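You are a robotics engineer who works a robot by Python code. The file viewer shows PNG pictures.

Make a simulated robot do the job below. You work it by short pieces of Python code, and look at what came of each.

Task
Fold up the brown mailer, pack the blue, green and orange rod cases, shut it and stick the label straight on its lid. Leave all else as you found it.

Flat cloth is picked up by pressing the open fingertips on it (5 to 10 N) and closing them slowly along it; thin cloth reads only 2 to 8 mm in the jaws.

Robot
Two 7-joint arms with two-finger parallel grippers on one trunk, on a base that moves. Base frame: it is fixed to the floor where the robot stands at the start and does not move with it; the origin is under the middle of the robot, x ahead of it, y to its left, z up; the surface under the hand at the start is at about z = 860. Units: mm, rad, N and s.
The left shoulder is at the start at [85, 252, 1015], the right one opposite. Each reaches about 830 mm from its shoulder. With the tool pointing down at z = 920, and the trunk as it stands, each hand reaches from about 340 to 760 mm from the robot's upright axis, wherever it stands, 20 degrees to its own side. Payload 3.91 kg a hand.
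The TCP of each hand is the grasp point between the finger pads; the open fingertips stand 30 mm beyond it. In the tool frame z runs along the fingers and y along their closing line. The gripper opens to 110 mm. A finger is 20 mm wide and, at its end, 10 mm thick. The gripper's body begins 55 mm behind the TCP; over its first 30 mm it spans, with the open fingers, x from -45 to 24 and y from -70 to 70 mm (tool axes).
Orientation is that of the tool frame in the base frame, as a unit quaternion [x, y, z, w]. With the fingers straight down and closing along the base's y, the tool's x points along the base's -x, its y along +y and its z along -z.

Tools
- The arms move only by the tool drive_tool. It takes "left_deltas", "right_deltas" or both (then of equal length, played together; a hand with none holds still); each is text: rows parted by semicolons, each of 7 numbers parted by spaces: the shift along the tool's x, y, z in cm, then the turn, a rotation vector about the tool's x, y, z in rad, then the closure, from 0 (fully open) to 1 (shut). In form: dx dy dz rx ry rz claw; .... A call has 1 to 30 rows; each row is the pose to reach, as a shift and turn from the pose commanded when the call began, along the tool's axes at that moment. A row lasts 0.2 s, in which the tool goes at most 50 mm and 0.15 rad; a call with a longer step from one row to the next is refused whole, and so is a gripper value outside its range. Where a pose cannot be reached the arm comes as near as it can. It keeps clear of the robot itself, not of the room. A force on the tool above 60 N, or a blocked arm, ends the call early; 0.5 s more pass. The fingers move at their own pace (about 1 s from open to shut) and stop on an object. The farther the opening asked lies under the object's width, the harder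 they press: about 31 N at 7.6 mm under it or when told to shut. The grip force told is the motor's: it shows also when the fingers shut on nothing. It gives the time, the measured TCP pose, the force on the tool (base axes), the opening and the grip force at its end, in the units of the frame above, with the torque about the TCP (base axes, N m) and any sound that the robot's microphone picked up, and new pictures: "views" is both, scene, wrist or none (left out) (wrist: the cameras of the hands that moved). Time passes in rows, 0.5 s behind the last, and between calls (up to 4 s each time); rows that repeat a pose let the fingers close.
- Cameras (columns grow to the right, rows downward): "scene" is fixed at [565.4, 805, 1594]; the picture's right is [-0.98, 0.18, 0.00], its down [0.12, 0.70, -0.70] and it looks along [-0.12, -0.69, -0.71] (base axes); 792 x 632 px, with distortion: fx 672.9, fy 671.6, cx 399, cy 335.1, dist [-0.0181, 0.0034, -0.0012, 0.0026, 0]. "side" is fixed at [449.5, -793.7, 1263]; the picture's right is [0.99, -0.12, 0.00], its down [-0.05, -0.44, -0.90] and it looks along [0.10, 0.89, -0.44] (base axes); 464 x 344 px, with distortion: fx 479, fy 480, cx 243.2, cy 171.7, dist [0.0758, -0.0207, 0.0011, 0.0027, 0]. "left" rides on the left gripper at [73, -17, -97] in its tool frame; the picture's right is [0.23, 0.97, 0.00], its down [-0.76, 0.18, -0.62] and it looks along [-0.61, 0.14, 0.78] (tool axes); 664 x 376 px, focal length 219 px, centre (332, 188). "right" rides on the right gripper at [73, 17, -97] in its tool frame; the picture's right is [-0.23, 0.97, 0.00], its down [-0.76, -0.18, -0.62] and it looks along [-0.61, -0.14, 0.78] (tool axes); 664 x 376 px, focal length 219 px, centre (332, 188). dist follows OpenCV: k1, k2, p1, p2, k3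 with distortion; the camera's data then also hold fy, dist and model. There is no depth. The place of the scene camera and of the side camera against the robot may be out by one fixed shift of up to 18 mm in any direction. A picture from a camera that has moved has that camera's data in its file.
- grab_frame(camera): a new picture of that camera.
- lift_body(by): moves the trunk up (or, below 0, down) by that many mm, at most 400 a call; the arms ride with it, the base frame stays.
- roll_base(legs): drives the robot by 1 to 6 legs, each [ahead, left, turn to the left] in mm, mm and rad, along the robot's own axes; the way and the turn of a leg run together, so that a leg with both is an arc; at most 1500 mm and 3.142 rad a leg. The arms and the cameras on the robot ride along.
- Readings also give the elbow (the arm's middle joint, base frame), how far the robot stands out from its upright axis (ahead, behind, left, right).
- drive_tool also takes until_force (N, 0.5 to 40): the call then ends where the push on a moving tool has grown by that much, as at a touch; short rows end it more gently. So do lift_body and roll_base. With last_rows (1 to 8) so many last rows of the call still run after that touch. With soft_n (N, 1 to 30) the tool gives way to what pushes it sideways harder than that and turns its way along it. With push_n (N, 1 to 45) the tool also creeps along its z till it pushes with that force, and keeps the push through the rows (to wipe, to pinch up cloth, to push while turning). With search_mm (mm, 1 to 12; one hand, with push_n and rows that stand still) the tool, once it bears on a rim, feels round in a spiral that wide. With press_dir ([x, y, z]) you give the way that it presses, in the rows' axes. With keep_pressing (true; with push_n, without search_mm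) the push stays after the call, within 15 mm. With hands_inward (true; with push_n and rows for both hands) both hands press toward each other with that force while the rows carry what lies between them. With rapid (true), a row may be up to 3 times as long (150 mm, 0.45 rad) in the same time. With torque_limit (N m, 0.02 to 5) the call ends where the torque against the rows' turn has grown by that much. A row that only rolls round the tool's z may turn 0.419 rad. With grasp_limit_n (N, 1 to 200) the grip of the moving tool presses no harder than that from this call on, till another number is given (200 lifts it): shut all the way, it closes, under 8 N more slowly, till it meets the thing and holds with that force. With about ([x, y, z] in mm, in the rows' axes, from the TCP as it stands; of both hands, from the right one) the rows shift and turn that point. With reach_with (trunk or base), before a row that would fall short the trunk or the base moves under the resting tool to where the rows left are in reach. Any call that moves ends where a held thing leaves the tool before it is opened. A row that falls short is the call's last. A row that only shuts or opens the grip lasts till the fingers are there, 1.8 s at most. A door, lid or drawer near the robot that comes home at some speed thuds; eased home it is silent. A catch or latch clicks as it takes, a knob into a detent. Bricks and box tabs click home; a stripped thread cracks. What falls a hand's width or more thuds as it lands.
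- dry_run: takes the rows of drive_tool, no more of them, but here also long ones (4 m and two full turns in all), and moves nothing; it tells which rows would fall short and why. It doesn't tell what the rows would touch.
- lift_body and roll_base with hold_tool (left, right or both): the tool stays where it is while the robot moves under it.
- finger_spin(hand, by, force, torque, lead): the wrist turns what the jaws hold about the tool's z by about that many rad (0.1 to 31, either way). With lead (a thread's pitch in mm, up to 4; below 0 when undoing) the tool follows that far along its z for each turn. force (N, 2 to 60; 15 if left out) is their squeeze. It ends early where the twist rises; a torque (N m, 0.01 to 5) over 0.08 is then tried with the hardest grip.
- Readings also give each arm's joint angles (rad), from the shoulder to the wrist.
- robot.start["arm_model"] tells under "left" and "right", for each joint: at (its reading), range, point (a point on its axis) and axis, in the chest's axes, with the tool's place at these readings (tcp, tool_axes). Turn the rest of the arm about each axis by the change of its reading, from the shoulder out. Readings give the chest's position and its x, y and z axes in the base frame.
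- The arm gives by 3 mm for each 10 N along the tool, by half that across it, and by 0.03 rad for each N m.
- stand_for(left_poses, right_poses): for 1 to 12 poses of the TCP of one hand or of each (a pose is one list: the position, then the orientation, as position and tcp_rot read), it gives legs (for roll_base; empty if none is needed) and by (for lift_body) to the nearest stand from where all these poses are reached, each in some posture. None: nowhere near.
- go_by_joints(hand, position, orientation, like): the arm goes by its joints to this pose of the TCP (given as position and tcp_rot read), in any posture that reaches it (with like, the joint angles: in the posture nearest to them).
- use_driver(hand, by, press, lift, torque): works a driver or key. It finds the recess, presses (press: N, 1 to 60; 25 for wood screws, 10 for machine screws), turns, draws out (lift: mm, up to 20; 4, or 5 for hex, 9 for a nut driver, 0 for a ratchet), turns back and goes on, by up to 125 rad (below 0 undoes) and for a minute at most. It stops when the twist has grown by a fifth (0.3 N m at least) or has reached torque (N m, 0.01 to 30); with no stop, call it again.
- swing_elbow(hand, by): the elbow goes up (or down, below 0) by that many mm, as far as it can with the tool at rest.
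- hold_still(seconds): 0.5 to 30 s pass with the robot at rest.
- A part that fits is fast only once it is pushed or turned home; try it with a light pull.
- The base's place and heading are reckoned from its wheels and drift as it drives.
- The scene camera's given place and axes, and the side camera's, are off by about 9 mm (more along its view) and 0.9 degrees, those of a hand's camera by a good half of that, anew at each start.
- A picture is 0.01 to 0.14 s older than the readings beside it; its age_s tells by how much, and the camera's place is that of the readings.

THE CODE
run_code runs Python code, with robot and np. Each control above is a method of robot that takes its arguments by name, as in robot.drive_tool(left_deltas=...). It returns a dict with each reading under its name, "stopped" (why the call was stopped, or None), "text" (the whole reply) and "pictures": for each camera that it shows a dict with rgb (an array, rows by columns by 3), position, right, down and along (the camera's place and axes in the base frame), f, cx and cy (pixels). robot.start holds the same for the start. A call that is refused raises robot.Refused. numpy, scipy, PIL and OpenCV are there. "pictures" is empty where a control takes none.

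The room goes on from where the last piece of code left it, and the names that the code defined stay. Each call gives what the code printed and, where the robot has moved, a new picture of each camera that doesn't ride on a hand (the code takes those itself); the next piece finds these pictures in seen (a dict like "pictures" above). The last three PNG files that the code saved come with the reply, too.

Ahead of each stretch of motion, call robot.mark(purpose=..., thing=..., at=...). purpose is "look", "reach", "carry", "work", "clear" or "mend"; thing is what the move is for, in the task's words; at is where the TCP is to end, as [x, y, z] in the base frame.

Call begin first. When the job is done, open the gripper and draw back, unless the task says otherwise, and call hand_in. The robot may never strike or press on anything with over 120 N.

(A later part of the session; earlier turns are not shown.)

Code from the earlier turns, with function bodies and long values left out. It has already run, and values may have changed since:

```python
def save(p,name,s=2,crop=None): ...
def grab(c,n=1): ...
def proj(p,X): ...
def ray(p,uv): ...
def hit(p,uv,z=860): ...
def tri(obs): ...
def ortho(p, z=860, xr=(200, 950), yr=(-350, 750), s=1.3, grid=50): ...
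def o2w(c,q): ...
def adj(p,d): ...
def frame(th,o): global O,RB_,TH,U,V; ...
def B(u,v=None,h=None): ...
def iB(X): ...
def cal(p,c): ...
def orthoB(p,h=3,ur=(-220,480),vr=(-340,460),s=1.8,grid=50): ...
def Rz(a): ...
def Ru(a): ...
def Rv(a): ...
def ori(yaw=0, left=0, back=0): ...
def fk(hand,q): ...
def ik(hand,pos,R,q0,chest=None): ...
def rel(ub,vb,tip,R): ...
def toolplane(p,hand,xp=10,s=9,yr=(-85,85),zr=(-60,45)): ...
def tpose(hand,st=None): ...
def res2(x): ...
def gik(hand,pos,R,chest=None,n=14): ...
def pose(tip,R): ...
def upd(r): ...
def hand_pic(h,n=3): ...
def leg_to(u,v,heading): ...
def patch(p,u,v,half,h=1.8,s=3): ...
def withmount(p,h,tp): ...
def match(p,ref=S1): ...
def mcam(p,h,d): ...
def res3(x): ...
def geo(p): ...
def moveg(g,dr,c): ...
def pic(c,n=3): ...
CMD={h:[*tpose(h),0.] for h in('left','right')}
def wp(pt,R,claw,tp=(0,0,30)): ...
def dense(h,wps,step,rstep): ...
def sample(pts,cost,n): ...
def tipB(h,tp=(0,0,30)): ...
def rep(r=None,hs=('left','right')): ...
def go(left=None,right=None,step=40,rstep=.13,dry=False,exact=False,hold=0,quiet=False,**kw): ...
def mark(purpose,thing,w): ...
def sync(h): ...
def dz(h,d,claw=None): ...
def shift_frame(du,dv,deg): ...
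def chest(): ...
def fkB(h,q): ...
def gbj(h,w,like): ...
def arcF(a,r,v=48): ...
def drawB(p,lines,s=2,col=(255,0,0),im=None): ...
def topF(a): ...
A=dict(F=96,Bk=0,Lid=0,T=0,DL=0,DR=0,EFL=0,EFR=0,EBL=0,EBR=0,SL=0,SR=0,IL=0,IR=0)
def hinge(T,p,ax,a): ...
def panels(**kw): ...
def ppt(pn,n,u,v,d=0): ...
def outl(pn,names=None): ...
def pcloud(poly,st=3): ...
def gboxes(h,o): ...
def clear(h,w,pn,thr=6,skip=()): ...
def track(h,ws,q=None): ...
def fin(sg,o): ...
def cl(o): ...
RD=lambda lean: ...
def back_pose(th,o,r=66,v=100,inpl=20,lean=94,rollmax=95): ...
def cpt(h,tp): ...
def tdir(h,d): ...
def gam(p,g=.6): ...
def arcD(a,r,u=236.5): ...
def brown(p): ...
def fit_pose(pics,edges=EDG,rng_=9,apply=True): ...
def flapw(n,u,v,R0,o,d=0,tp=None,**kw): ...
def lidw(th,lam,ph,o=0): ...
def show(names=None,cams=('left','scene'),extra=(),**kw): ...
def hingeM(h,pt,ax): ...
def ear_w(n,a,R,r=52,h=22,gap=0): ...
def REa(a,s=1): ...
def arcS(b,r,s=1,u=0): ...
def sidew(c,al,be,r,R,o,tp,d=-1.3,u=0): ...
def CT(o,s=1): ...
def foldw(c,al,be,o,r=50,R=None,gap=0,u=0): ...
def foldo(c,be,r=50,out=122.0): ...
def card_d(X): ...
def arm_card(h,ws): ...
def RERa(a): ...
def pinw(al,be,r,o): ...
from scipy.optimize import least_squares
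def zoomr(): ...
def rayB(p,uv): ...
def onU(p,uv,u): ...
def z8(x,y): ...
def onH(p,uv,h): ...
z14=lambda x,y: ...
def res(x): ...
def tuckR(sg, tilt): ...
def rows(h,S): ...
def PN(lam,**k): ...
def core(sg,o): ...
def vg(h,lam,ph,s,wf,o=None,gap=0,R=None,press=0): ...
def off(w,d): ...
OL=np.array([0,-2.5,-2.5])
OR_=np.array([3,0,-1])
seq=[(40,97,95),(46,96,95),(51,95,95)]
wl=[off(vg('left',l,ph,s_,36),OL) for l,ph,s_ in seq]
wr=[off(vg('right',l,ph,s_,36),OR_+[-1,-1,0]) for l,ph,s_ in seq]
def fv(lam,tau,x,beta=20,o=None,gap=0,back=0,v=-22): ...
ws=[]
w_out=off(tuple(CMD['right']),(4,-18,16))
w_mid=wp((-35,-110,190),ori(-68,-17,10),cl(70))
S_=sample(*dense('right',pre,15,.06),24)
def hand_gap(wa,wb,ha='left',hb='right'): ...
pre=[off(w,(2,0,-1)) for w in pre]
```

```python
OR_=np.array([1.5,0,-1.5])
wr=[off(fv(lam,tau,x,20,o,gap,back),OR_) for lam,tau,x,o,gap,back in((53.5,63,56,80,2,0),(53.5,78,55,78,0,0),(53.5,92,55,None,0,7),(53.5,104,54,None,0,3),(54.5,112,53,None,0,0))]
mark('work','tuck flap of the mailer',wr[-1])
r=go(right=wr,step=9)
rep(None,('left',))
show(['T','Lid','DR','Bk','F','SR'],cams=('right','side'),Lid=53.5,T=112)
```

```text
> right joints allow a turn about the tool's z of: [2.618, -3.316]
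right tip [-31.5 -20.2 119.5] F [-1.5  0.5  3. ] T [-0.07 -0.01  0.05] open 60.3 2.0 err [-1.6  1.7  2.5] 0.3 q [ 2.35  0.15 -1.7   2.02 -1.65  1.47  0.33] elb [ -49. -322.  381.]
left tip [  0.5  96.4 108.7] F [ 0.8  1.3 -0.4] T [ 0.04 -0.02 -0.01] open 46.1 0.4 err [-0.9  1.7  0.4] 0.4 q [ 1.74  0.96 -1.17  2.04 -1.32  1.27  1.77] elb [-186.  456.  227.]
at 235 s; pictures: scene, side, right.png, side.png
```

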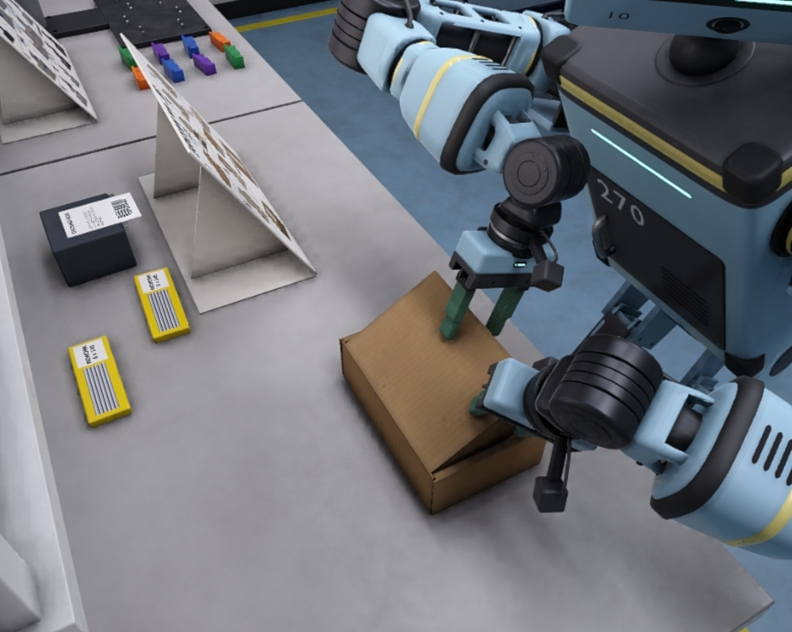

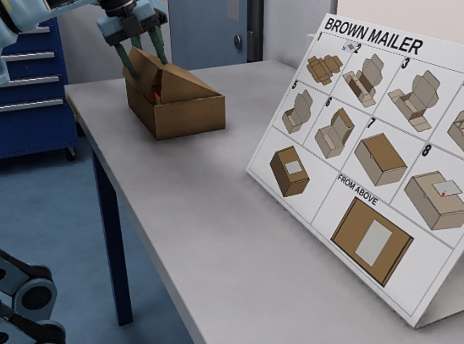

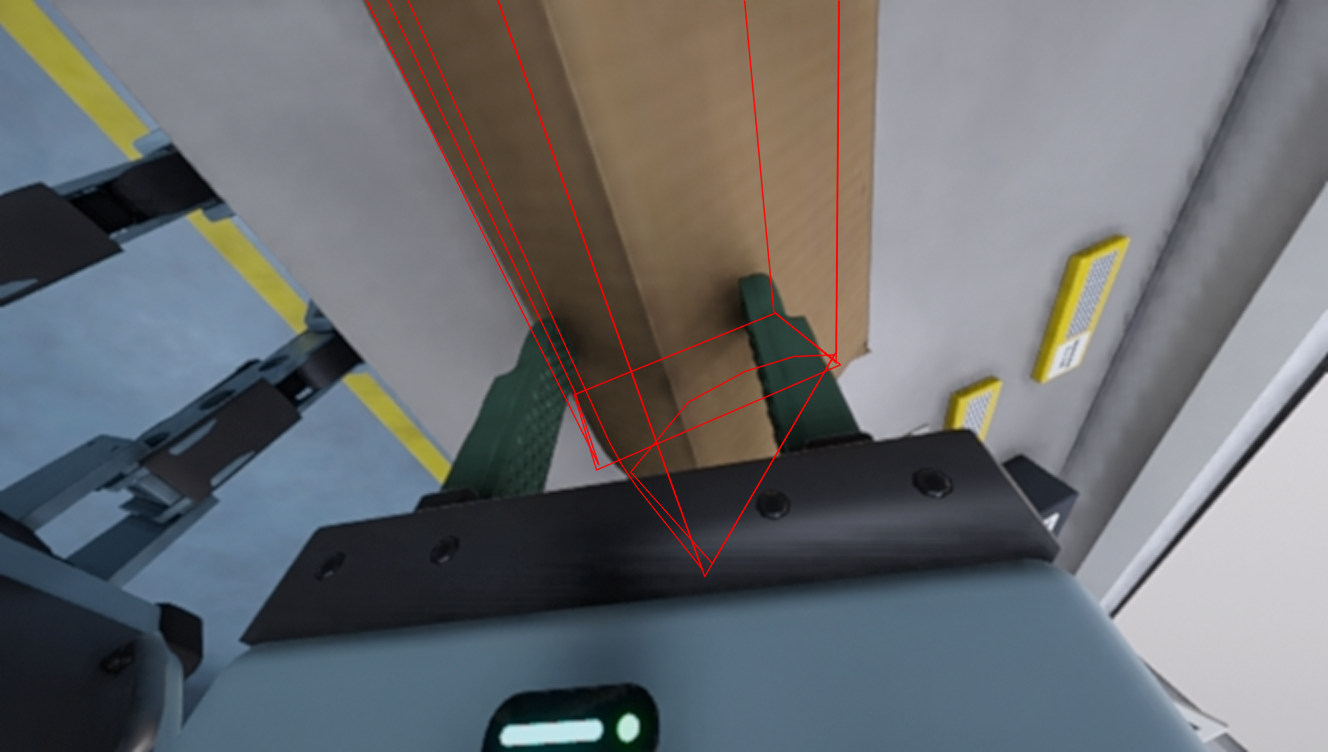

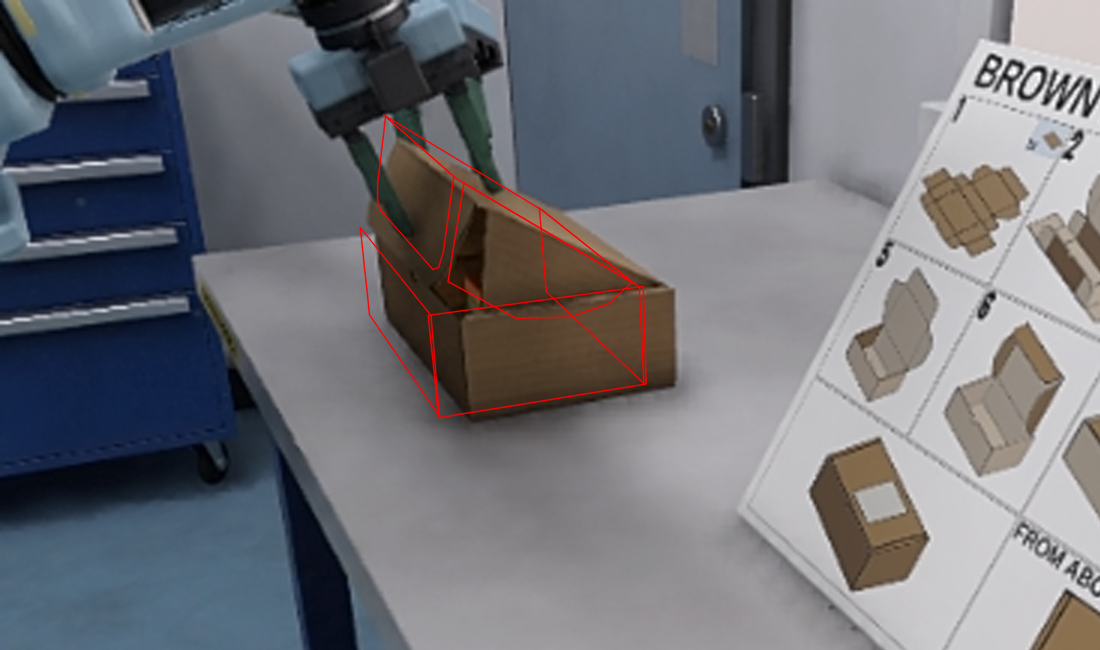

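```python
ps=pic('scene',6);pd=pic('side',8);pl=pic('left',4);pr=pic('right',4)
save(gam(ps,.7),'s.png',5,(330,255,570,525));save(gam(pd,.6),'d.png',9,(110,30,240,150));save(gam(pl,.7),'l.png',2)
```

```text
at 235 s; pictures: s.png, d.png, l.png
```

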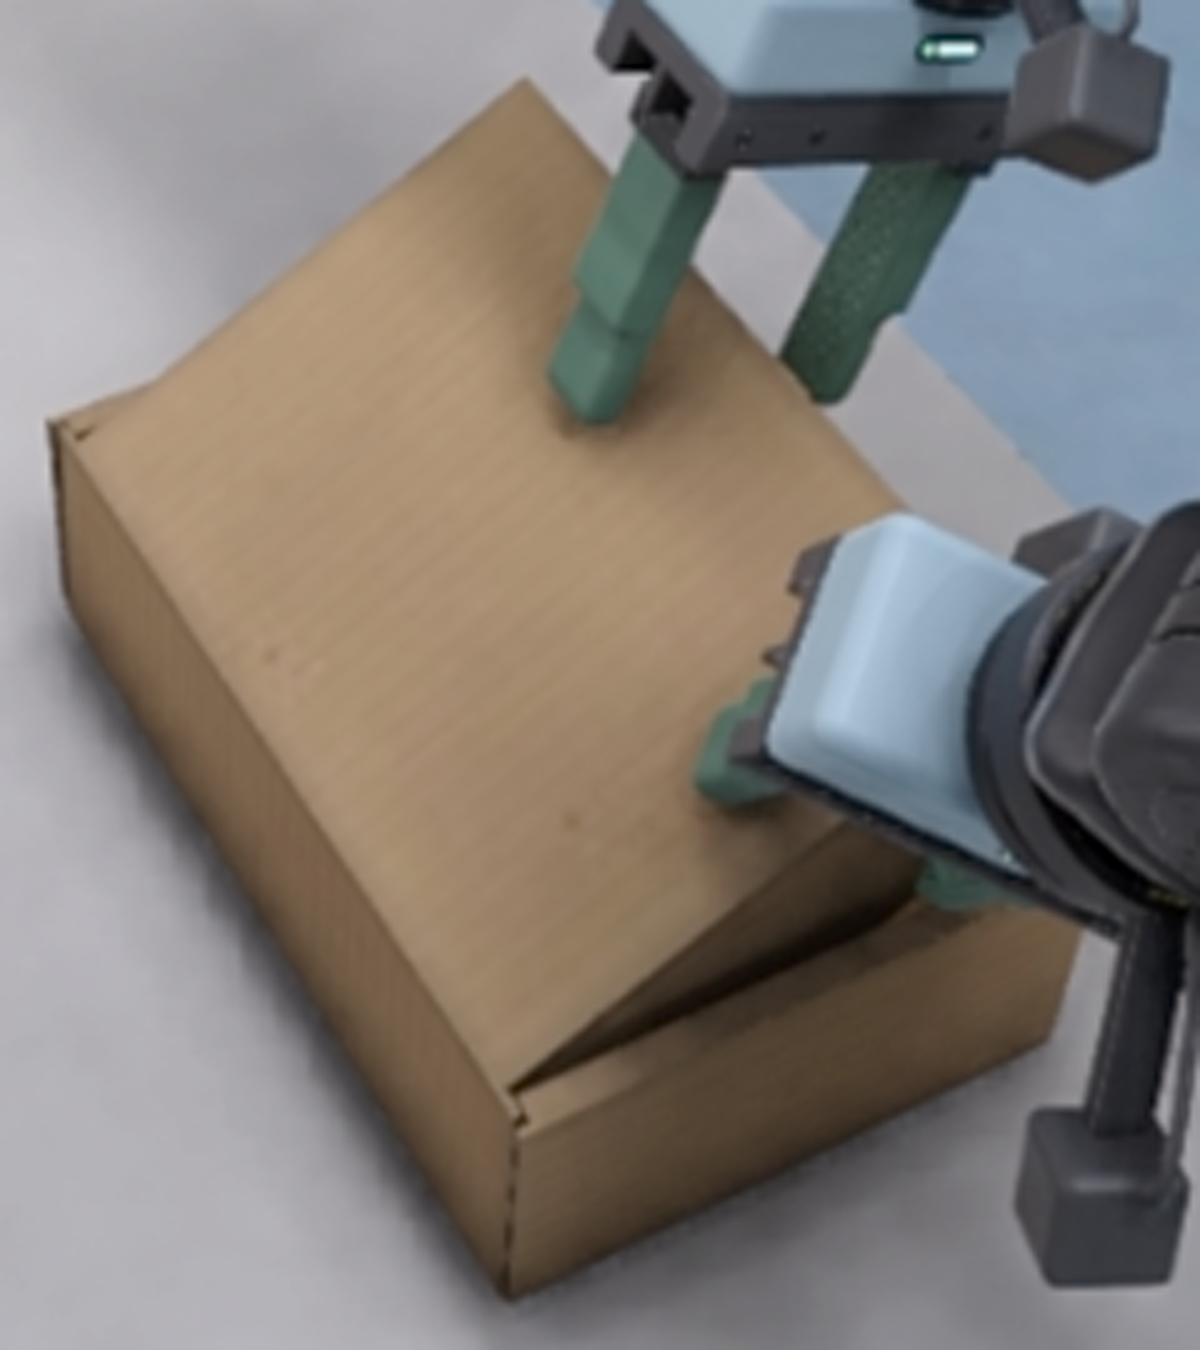

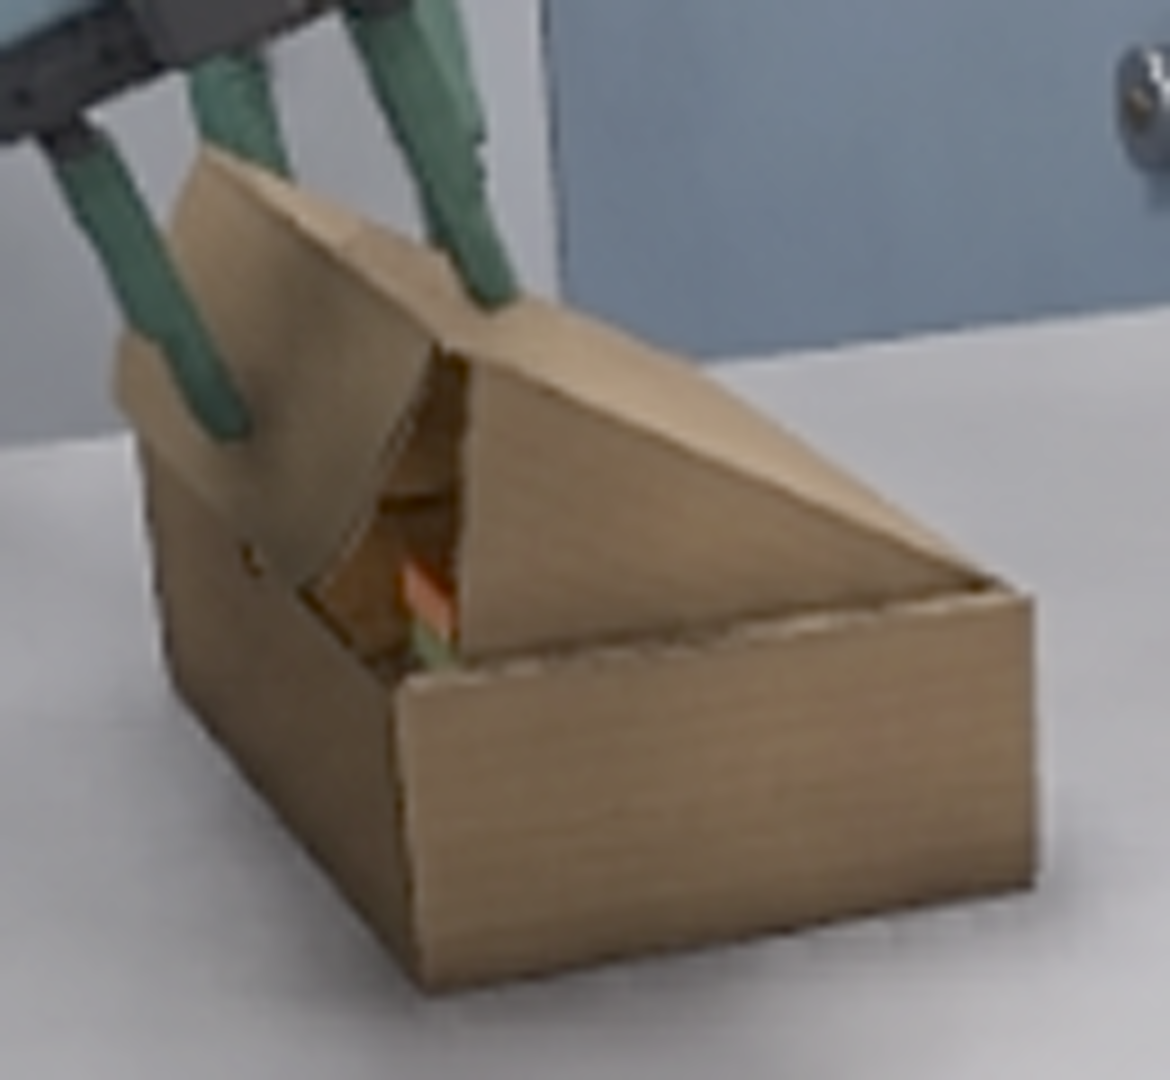

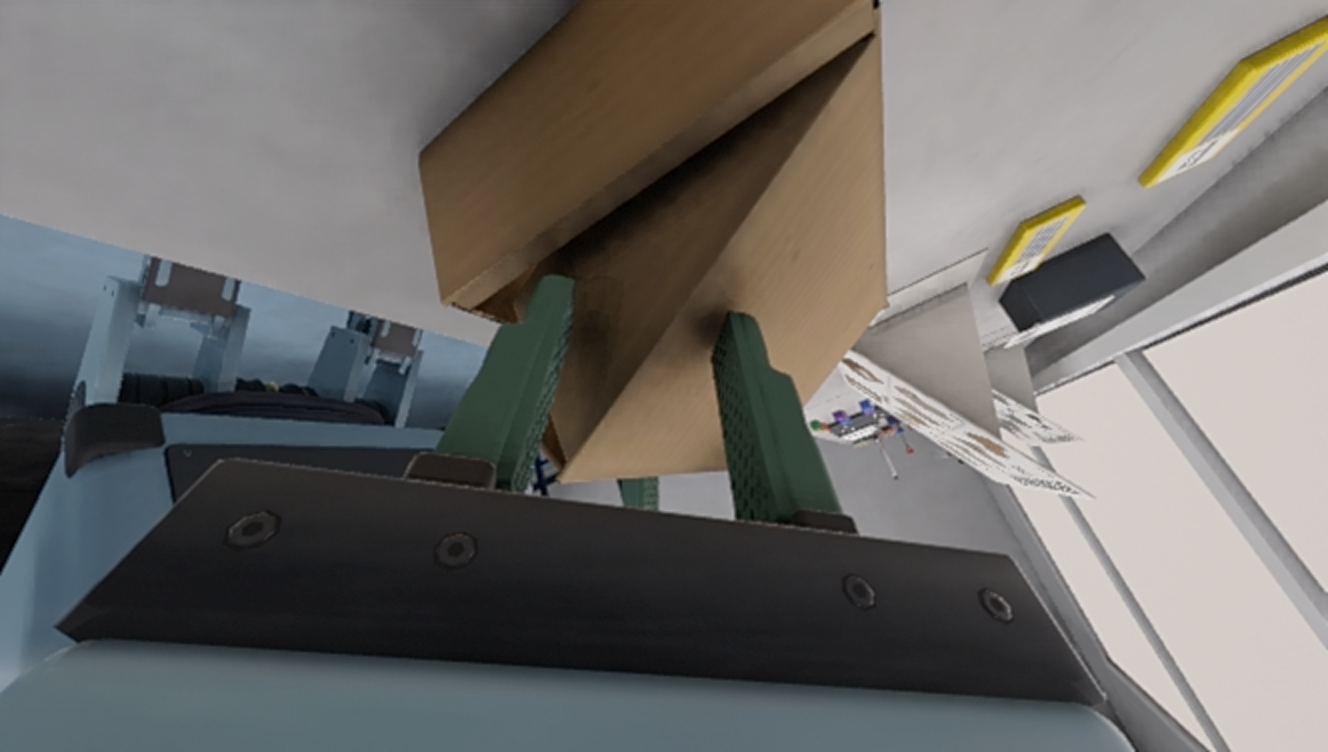

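```python
zs=lambda x,y:(330+(x+.5)/5-.5,255+(y+.5)/5-.5);zd=lambda x,y:(110+(x+.5)/9-.5,30+(y+.5)/9-.5);zl=lambda x,y:((x+.5)/2-.5,(y+.5)/2-.5)
obs=[(ps,zs(510,1303),(77,120,0)),(ps,zs(1050,1040),(-77,120,0)),(ps,zs(50,422),(77,-120,75)),(ps,zs(520,1133),(77,120,75)),(ps,zs(526,76),('Lid',299,-110)),
(pd,zd(425,995),(-77,-120,0)),(pd,zd(1038,885),(77,-120,0)),(pd,zd(1032,597),(77,-120,75)),(pd,zd(402,682),(-77,-120,75)),(pd,zd(450,350),('Lid',299,-110)),(pd,zd(207,147),('Lid',299,110)),(pd,zd(112,385),('T',360,99)),(pd,zd(300,590),('T',367,-85)),
(pl,zl(419,157),(-77,120,0)),(pl,zl(442,303),(-77,120,75)),(pl,zl(560,483),('Lid',299,110))]
def res(x):
    pn=PN(x[3],T=x[4]);o=[]
    for p,uv,X in obs:
        X=ppt(pn,*X,-1.2) if isinstance(X[0],str) else np.array(X,float)
        X=Rz(x[2])@X+[x[0],x[1],0];o+=list(np.array(proj(p,B(X))).ravel()-uv)
    return np.array(o)
s=least_squares(res,[20,0,0,60,90]);print(s.x.round(1));print(res(s.x).reshape(-1,2).round(1).tolist())
shift_frame(s.x[0],s.x[1],s.x[2]);lamN,tauN=s.x[3:];A.update(Lid=lamN-1,T=tauN)
pn=panels();print('tuck tip',ppt(pn,'T',367,0).round(1),'crease',ppt(pn,'T',299,0).round(1))
rep(None);print(tipB('right',(0,-34.7,25.5)),tipB('right',(0,34.7,25.5)))
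print(clear('right',(*tpose('right'),cl(60.3)),pn,thr=8),clear('left',(*tpose('left'),cl(46)),pn,thr=8))
```

```text
[18.2 -3.2  1.9 61.5 92. ]
[[-0.4, 0.5], [-0.5, -0.0], [0.3, -0.1], [0.5, -0.3], [0.6, -0.2], [0.2, -1.7], [-0.6, -1.4], [-0.6, -2.2], [-0.4, -1.3], [-0.3, -2.2], [-1.5, -1.5], [0.7, -2.0], [0.1, -0.2], [0.9, -1.5], [2.8, 2.0], [-2.1, -0.3]]
tuck tip [-87.4   0.   84.8] crease [-57.    0.  145.7]
left tip [-14.5 100.1 108.7] F [ 0.9  1.3 -0.4] T [ 0.03 -0.02 -0.01] open 46.1 0.4 err [-0.9  1.7  0.4] 0.4 q [ 1.74  0.96 -1.17  2.04 -1.32  1.27  1.77] elb [-189.  465.  227.]
right tip [-50.3 -15.4 119.5] F [-1.5  0.5  3. ] T [-0.07 -0.01  0.05] open 60.3 2.0 err [-1.5  1.8  2.5] 0.3 q [ 2.35  0.15 -1.7   2.02 -1.65  1.47  0.33] elb [ -78. -316.  381.]
[-84.444 -14.274 111.99 ] [-19.145 -16.368 135.4  ]
[('f+', 'Lid', 3), ('f-', 'T', 3)] [('f+', 'Lid', 3), ('f-', 'DL', 1)]
at 235 s; pictures: none, as the robot has not moved
```

```python
RBK=ori(180,6)
w0=off(tuple(CMD['left']),(6,14,16))
wl=[w0,wp((50,95,140),ori(208,24),cl(60)),wp((100,30,105),ori(186,10),cl(76)),wp((100,-10,60),RBK,cl(80)),wp((88.5,-12,45),RBK,cl(80))]
S_=sample(*dense('left',wl,15,.06),24)
print([(i,c) for i,c in enumerate(clear('left',w,pn,thr=7) for w in S_) if c]);print([hand_gap(w,CMD['right']) for w in S_[::3]+[S_[-1]]])
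print(list(track('left',S_))[-1])
mark('mend','mailer (hold it from behind)',wl[-1])
r=go(left=wl,step=24)
rep(None,('right',))
show(['T','Lid','DR','Bk','F','SR'],cams=('left','side'))
```

```text
[(0, [('f-', 'DL', 6)]), (23, [('f+', 'Bk', 3), ('f+', 'Lid', 4), ('f-', 'Bk', 3), ('f-', 'Lid', 5), ('r+', 'Bk', 6), ('r+', 'Lid', 6), ('r-', 'Bk', 3), ('r-', 'Lid', 3)])]
[51, 57, 65, 73, 73, 70, 69, 64, 50]
(array([ 1.98,  0.29, -1.54,  1.43, -1.58,  1.49,  1.13]), np.float64(0.0), array([-69., 277., 262.]))
  > left joints allow a turn about the tool's z of: [4.014, -1.92]
left tip [88.4 -8.9 49.5] F [-0.2 -0.2  0.3] T [-0.   -0.01  0.03] open 79.3 0.0 err [0.  3.  4.5] 0.2 q [ 1.91  0.29 -1.42  1.42 -1.66  1.57  1.12] elb [-69. 275. 242.]
right tip [-51.6 -15.  118.5] F [-3.1 -1.   1.6] T [-0.06  0.05  0.06] open 60.8 2.2 err [-2.9  2.1  1.5] 0.3 q [ 2.35  0.15 -1.7   2.01 -1.65  1.47  0.33] elb [ -78. -316.  381.]
at 237 s; pictures: scene, side, left.png, side.png
```

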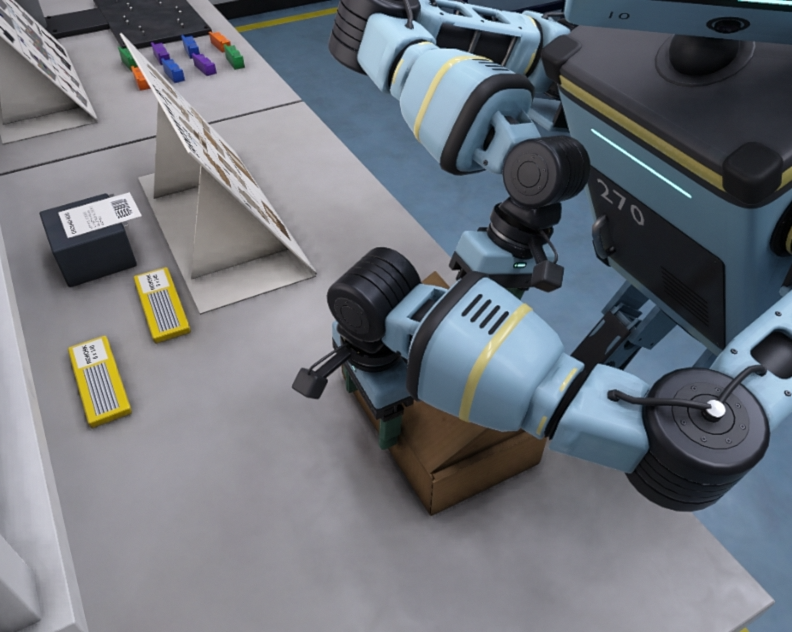

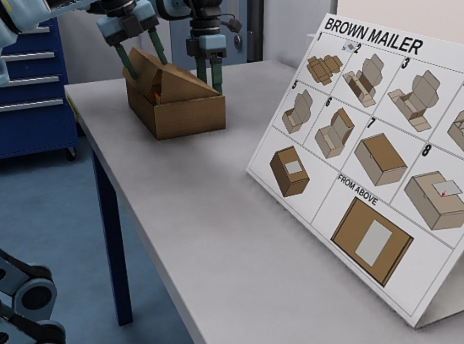

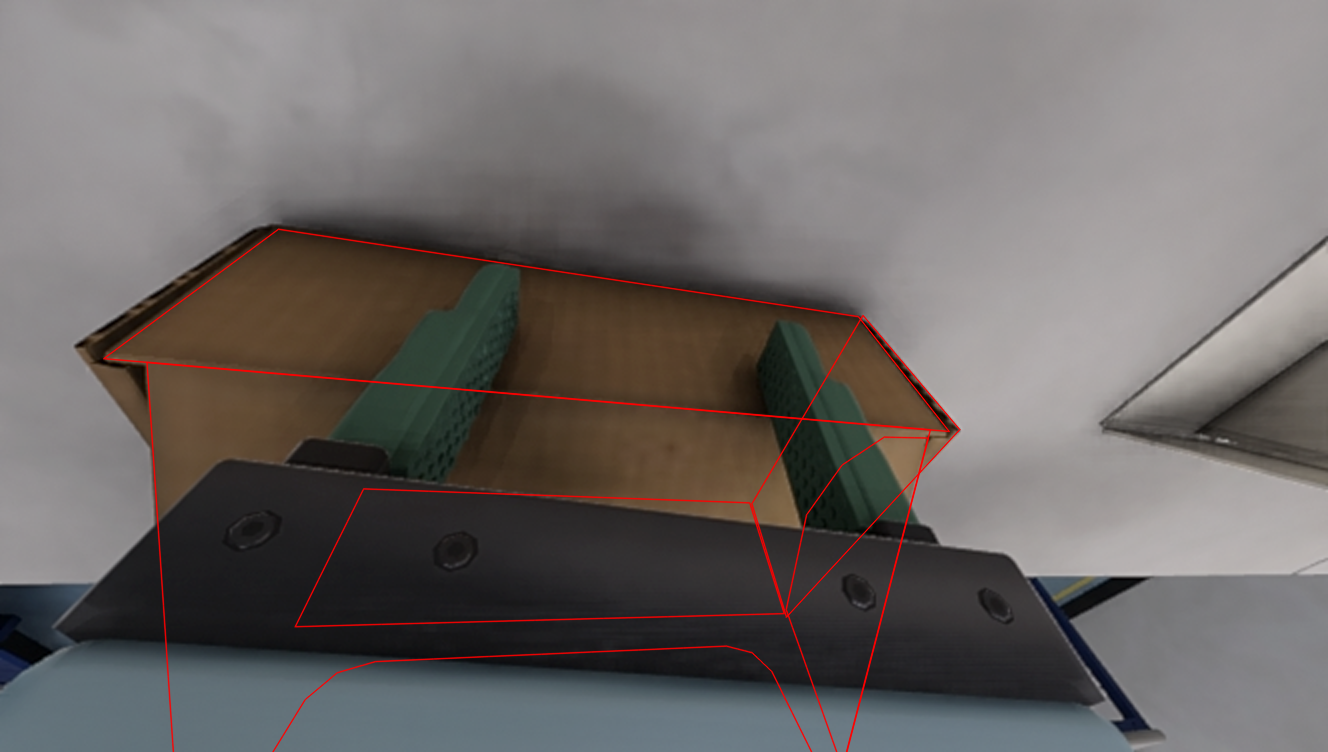

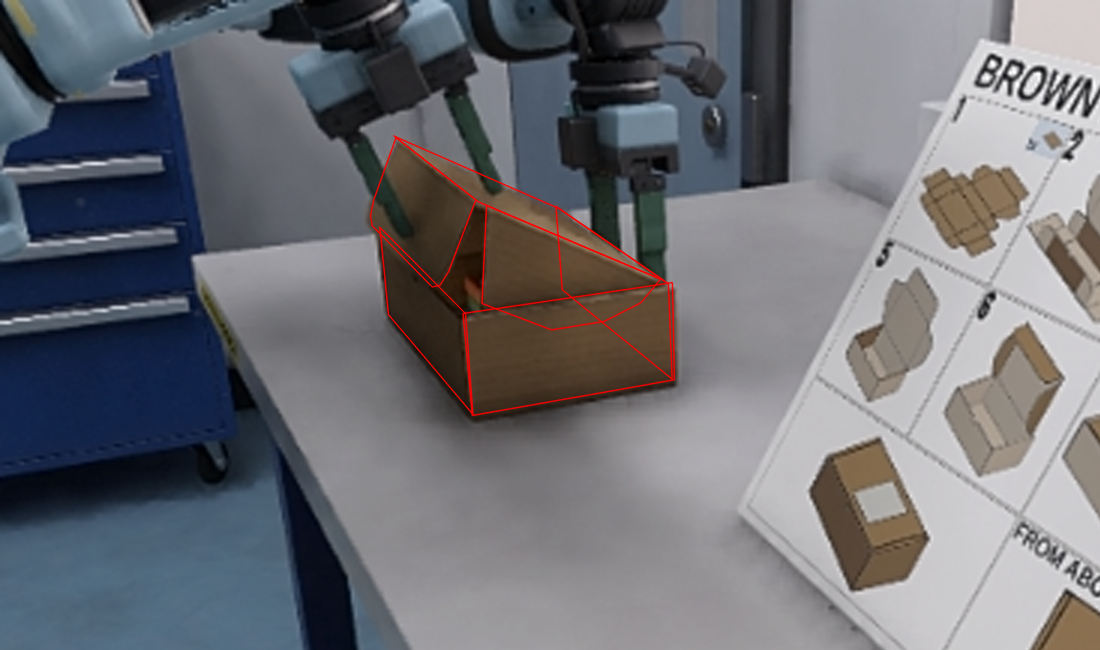

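```python
OR_=np.array([4.5,0,-1])
wr=[]
for lam,tau,x,back in((61,99,41,6),(60.5,107,41,5),(60,114,41,3)):
    w=off(fv(lam,tau,x,20,None,0,back,v=-17),OR_);wr.append(w);print(fv.info,iB(w[0]).round(1))
print(iB(CMD['right'][0]).round(1))
mark('work','tuck flap of the mailer',wr[-1])
r=go(right=wr,step=7)
rep(None,('left',))
show(['T','Lid','DR','Bk','F','SR'],cams=('right',),Lid=59,T=113)
pd=pic('side',8);save(gam(pd,.6),'d.png',9,(110,30,240,150))
```

```text
(61.4, 6.0, array([-10., -22., 134.])) [-47.  -17.  145.2]
(58.9, 5.0, array([ -7., -22., 132.])) [-42.6 -17.  143.6]
(54.4, 3.0, array([ -6., -11., 130.])) [-39.6 -17.  142.6]
[-58.9 -16.9 145.2]
  > right joints allow a turn about the tool's z of: [2.793, -3.142]
right tip [-33.4 -15.  115.3] F [-4.7 -1.   1.1] T [0.03 0.19 0.02] open 54.7 2.1 err [-3.8  1.8  1. ] 0.5 q [ 2.34  0.17 -1.7   1.98 -1.67  1.45  0.25] elb [ -75. -320.  371.]
left tip [88.8 -8.6 49.6] F [ 2.7  0.6 -0.7] T [-0.01 -0.02 -0.08] open 79.5 0.3 err [0.4 3.3 4.6] 0.2 q [ 1.91  0.29 -1.42  1.42 -1.66  1.57  1.12] elb [-69. 275. 242.]
at 238 s; pictures: scene, side, right.png, d.png
```

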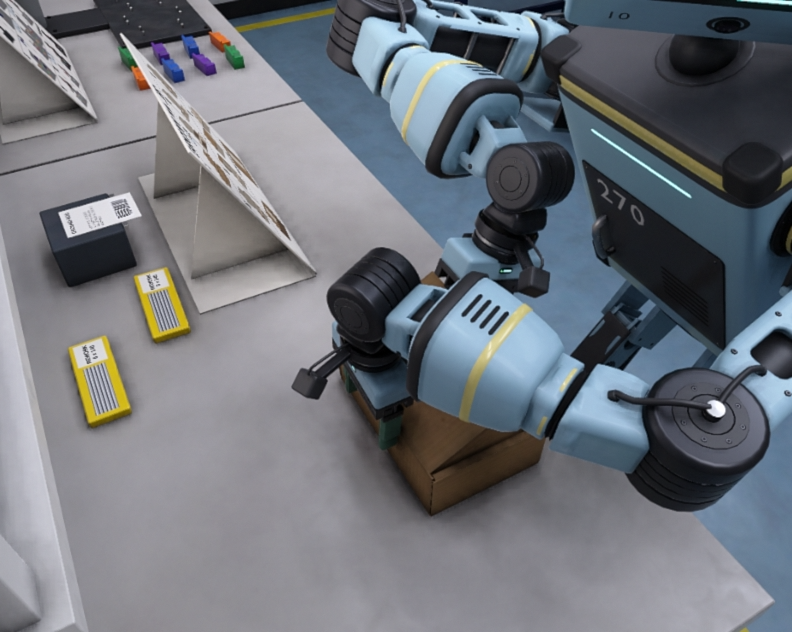

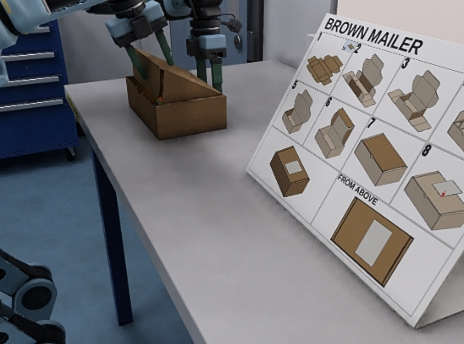

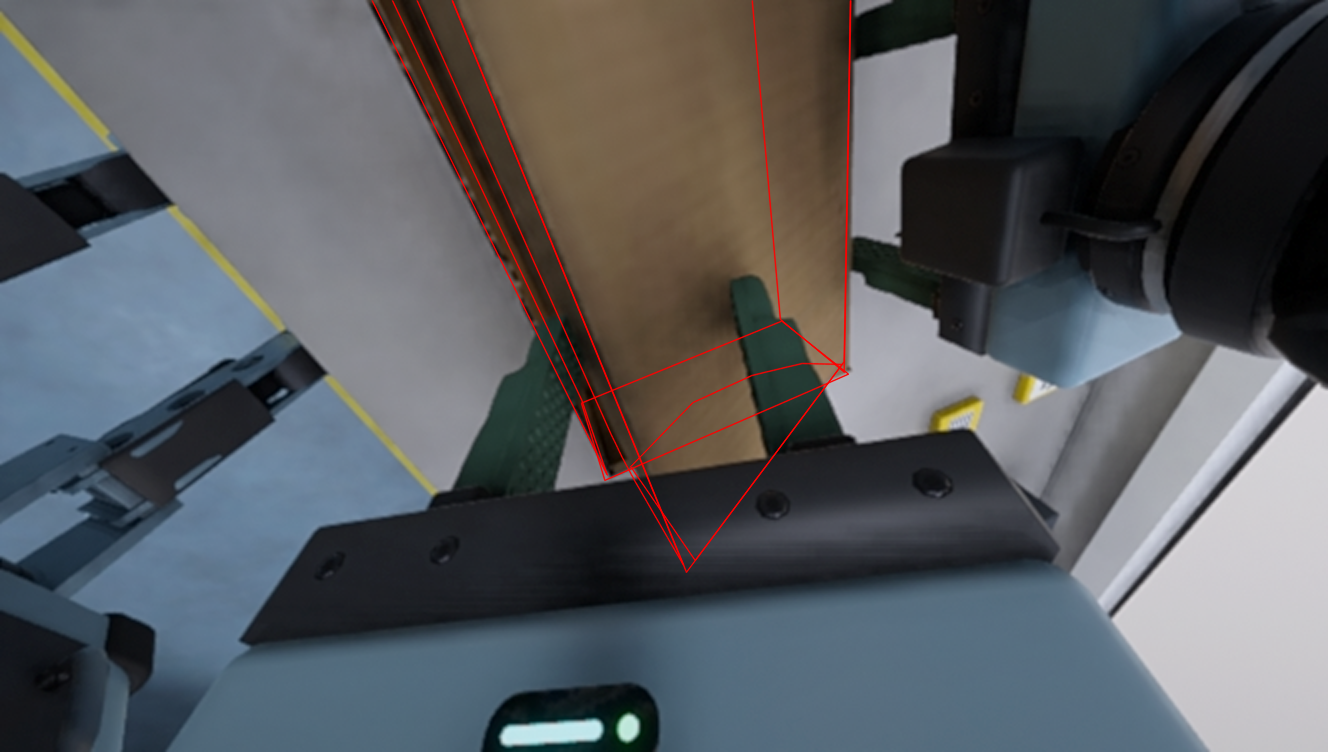

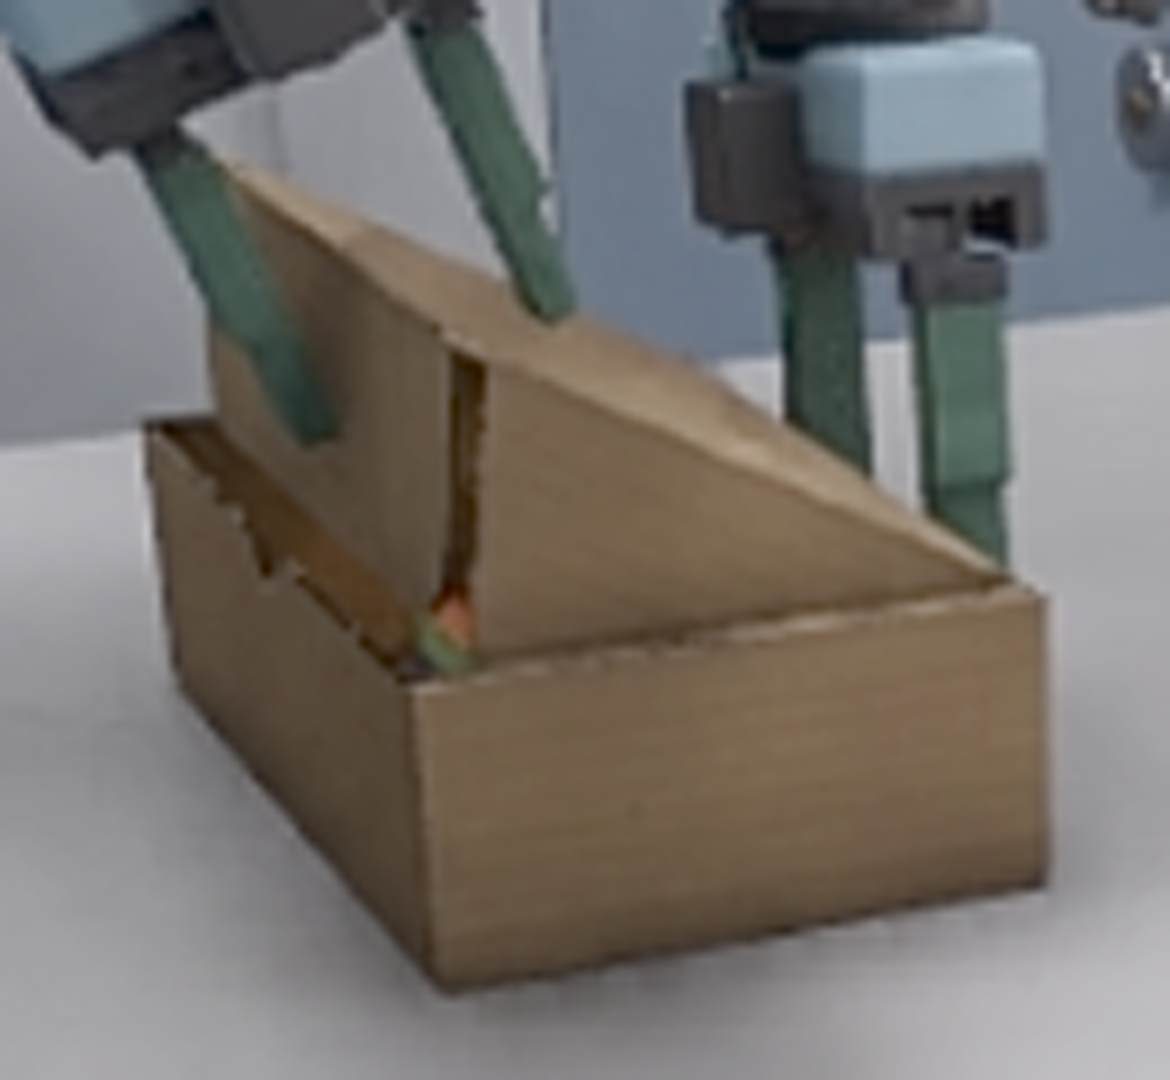

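```python
shift_frame(1.5,0,0)
OR_=np.array([3,0,-1.5])
wr=[off(fv(lam,tau,x,20,None,0,0,v=-17),OR_) for lam,tau,x in((63,113,40),(67,112,39),(71,110,37))]
print(fv.info)
def bw(lam,s,o,beta=20,press=0,v=-17):
    R=ori(-90,0,beta);pn=PN(lam);b=-pn['Lid'][0][:3,2];C=ppt(pn,'Lid',149+s,v,-1.25)
    K=core(1,o)@R.T;k=K[np.argmin(K@b)].copy();k[1]=0
    return (B(C+b*(4.5-press)-k),RB_@R,cl(o))
mark('work','lid of the mailer',bw(90,105,96))
r=go(right=wr,step=7)
rep(None,('left',))
pd=pic('side',8);save(gam(pd,.6),'d.png',9,(110,30,240,150));print(tipB('right',(0,-30,30)))
for a in((72,92,70),(75,94,90),(82,98,96),(90,102,96)):print(a,iB(bw(*a)[0]).round(),clear('right',bw(*a),PN(a[0],T=100-(a[0]-70)/2),thr=7),hand_gap(CMD['left'],bw(*a)))
```

```text
(58.5, -0.0, array([ -9., -11., 109.]))
  > right joints allow a turn about the tool's z of: [2.793, -3.316]
right tip [-39.  -15.9  96.4] F [-4.6 -0.3  4.3] T [-0.01 -0.08 -0.04] open 58.9 2.9 err [-3.2  0.9  4.8] 0.5 q [ 2.31  0.16 -1.74  2.   -1.72  1.44  0.3 ] elb [ -74. -319.  365.]
left tip [87.4 -8.7 49.6] F [3.4 0.8 0.2] T [ 0.01 -0.03 -0.09] open 79.5 0.9 err [0.4 3.3 4.6] 0.1 q [ 1.91  0.29 -1.42  1.42 -1.66  1.57  1.12] elb [-71. 275. 242.]
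[-67.131 -15.935  85.948]
(72, 92, 70) [-57. -17. 118.] [('f+', 'Lid', 0), ('f-', 'F', 6), ('f-', 'T', 5)] 51
(75, 94, 90) [-70. -17. 111.] [('f+', 'Lid', 0)] 55
(82, 98, 96) [-80. -17.  99.] [('f+', 'Lid', 0)] 64
(90, 102, 96) [-85. -17.  86.] [('f+', 'Lid', 0)] 74
at 240 s; pictures: scene, side, d.png
```

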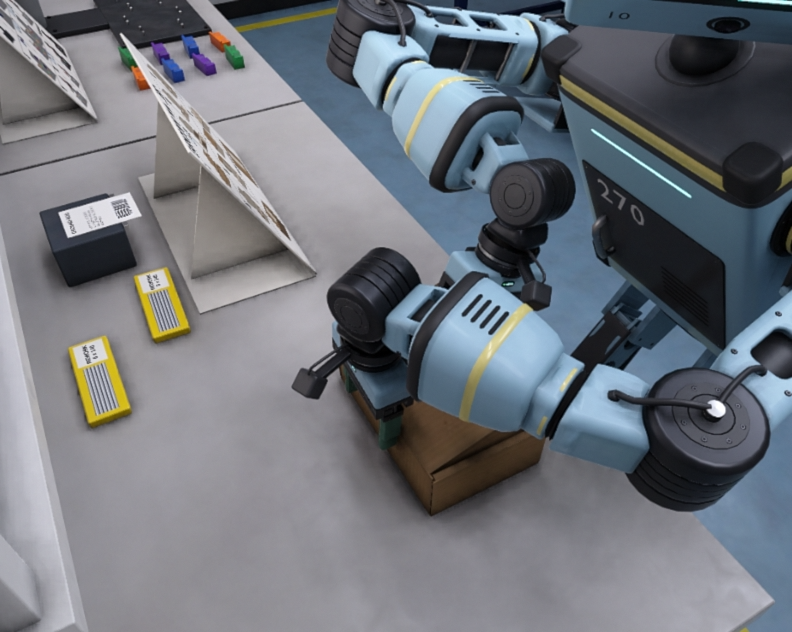

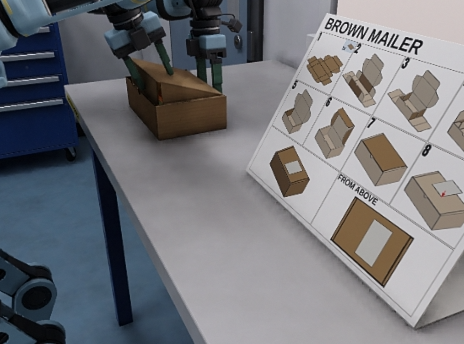

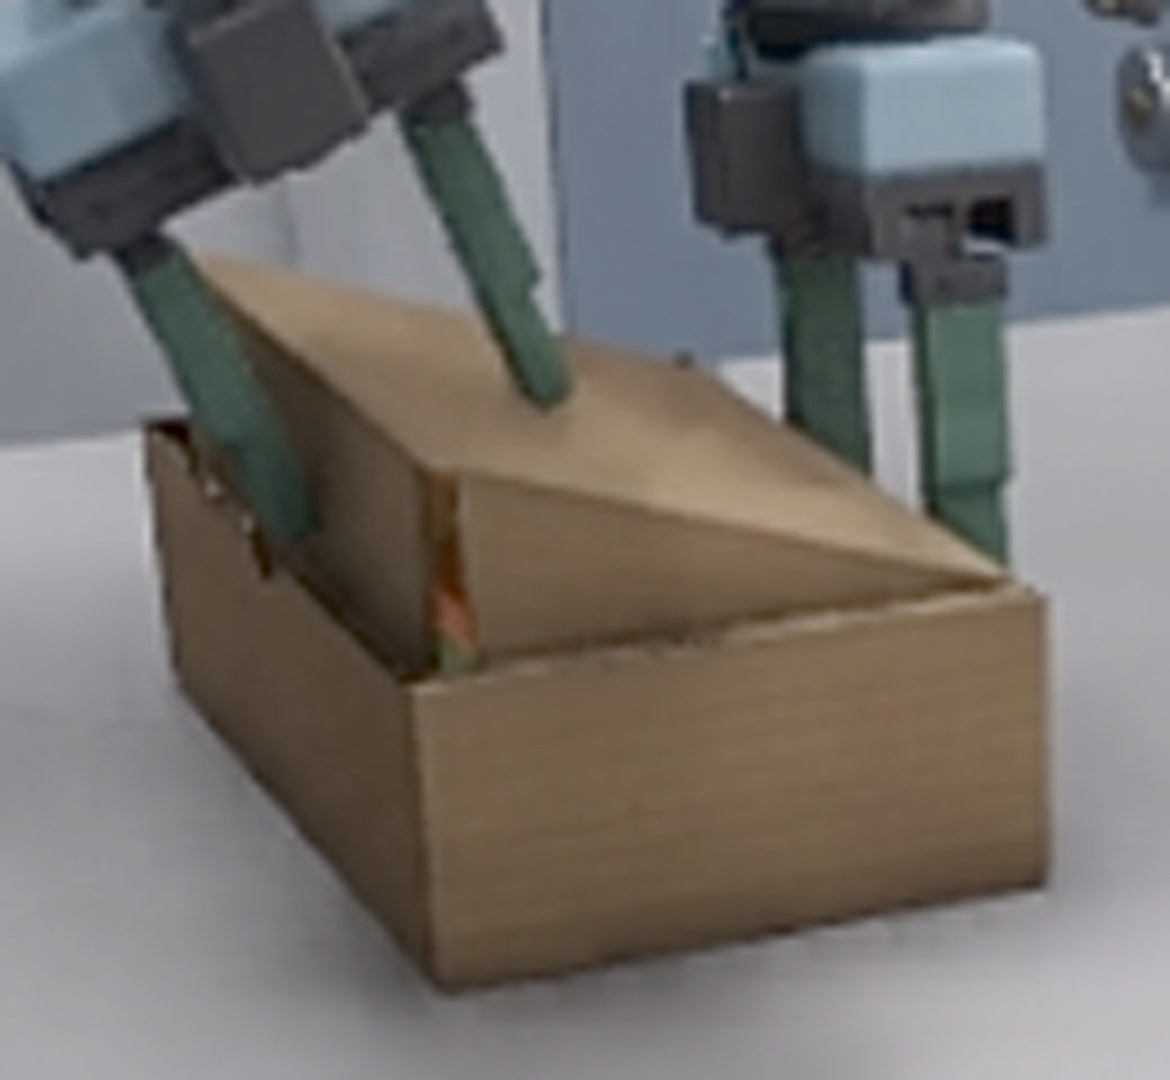

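```python
OR_=np.array([2,0,-2.5])
wr=[off(bw(*a),OR_) for a in((71.5,90,70),(74,90,86),(79,90,94),(85,90,94),(90,90,94))]+[off(bw(90,90,94,press=3.5),OR_)]
r=go(right=wr,step=7)
rep(None,('left',))
print(tipB('right',(0,51.5,25.5)))
pd=pic('side',8);save(gam(pd,.6),'d.png',9,(110,30,240,150));pr=pic('right',4);save(gam(pr,.7),'r.png',2)
```

```text
> right joints allow a turn about the tool's z of: [2.793, -3.316]
right tip [-61.4 -15.4  55.2] F [-0.8 -0.2  7.7] T [-0.02 -0.38 -0.05] open 94.4 1.6 err [-1.7  1.5  3.1] 1.0 q [ 2.24  0.12 -1.81  2.06 -1.83  1.41  0.42] elb [ -70. -304.  349.]
left tip [86.9 -9.1 49.6] F [0.1 0.7 1. ] T [ 0.01  0.01 -0.05] open 79.3 0.1 err [-0.   2.9  4.6] 0.2 q [ 1.9   0.29 -1.43  1.42 -1.66  1.57  1.12] elb [-70. 276. 244.]
[-14.903 -15.69   77.814]
at 242 s; pictures: scene, side, d.png, r.png
```

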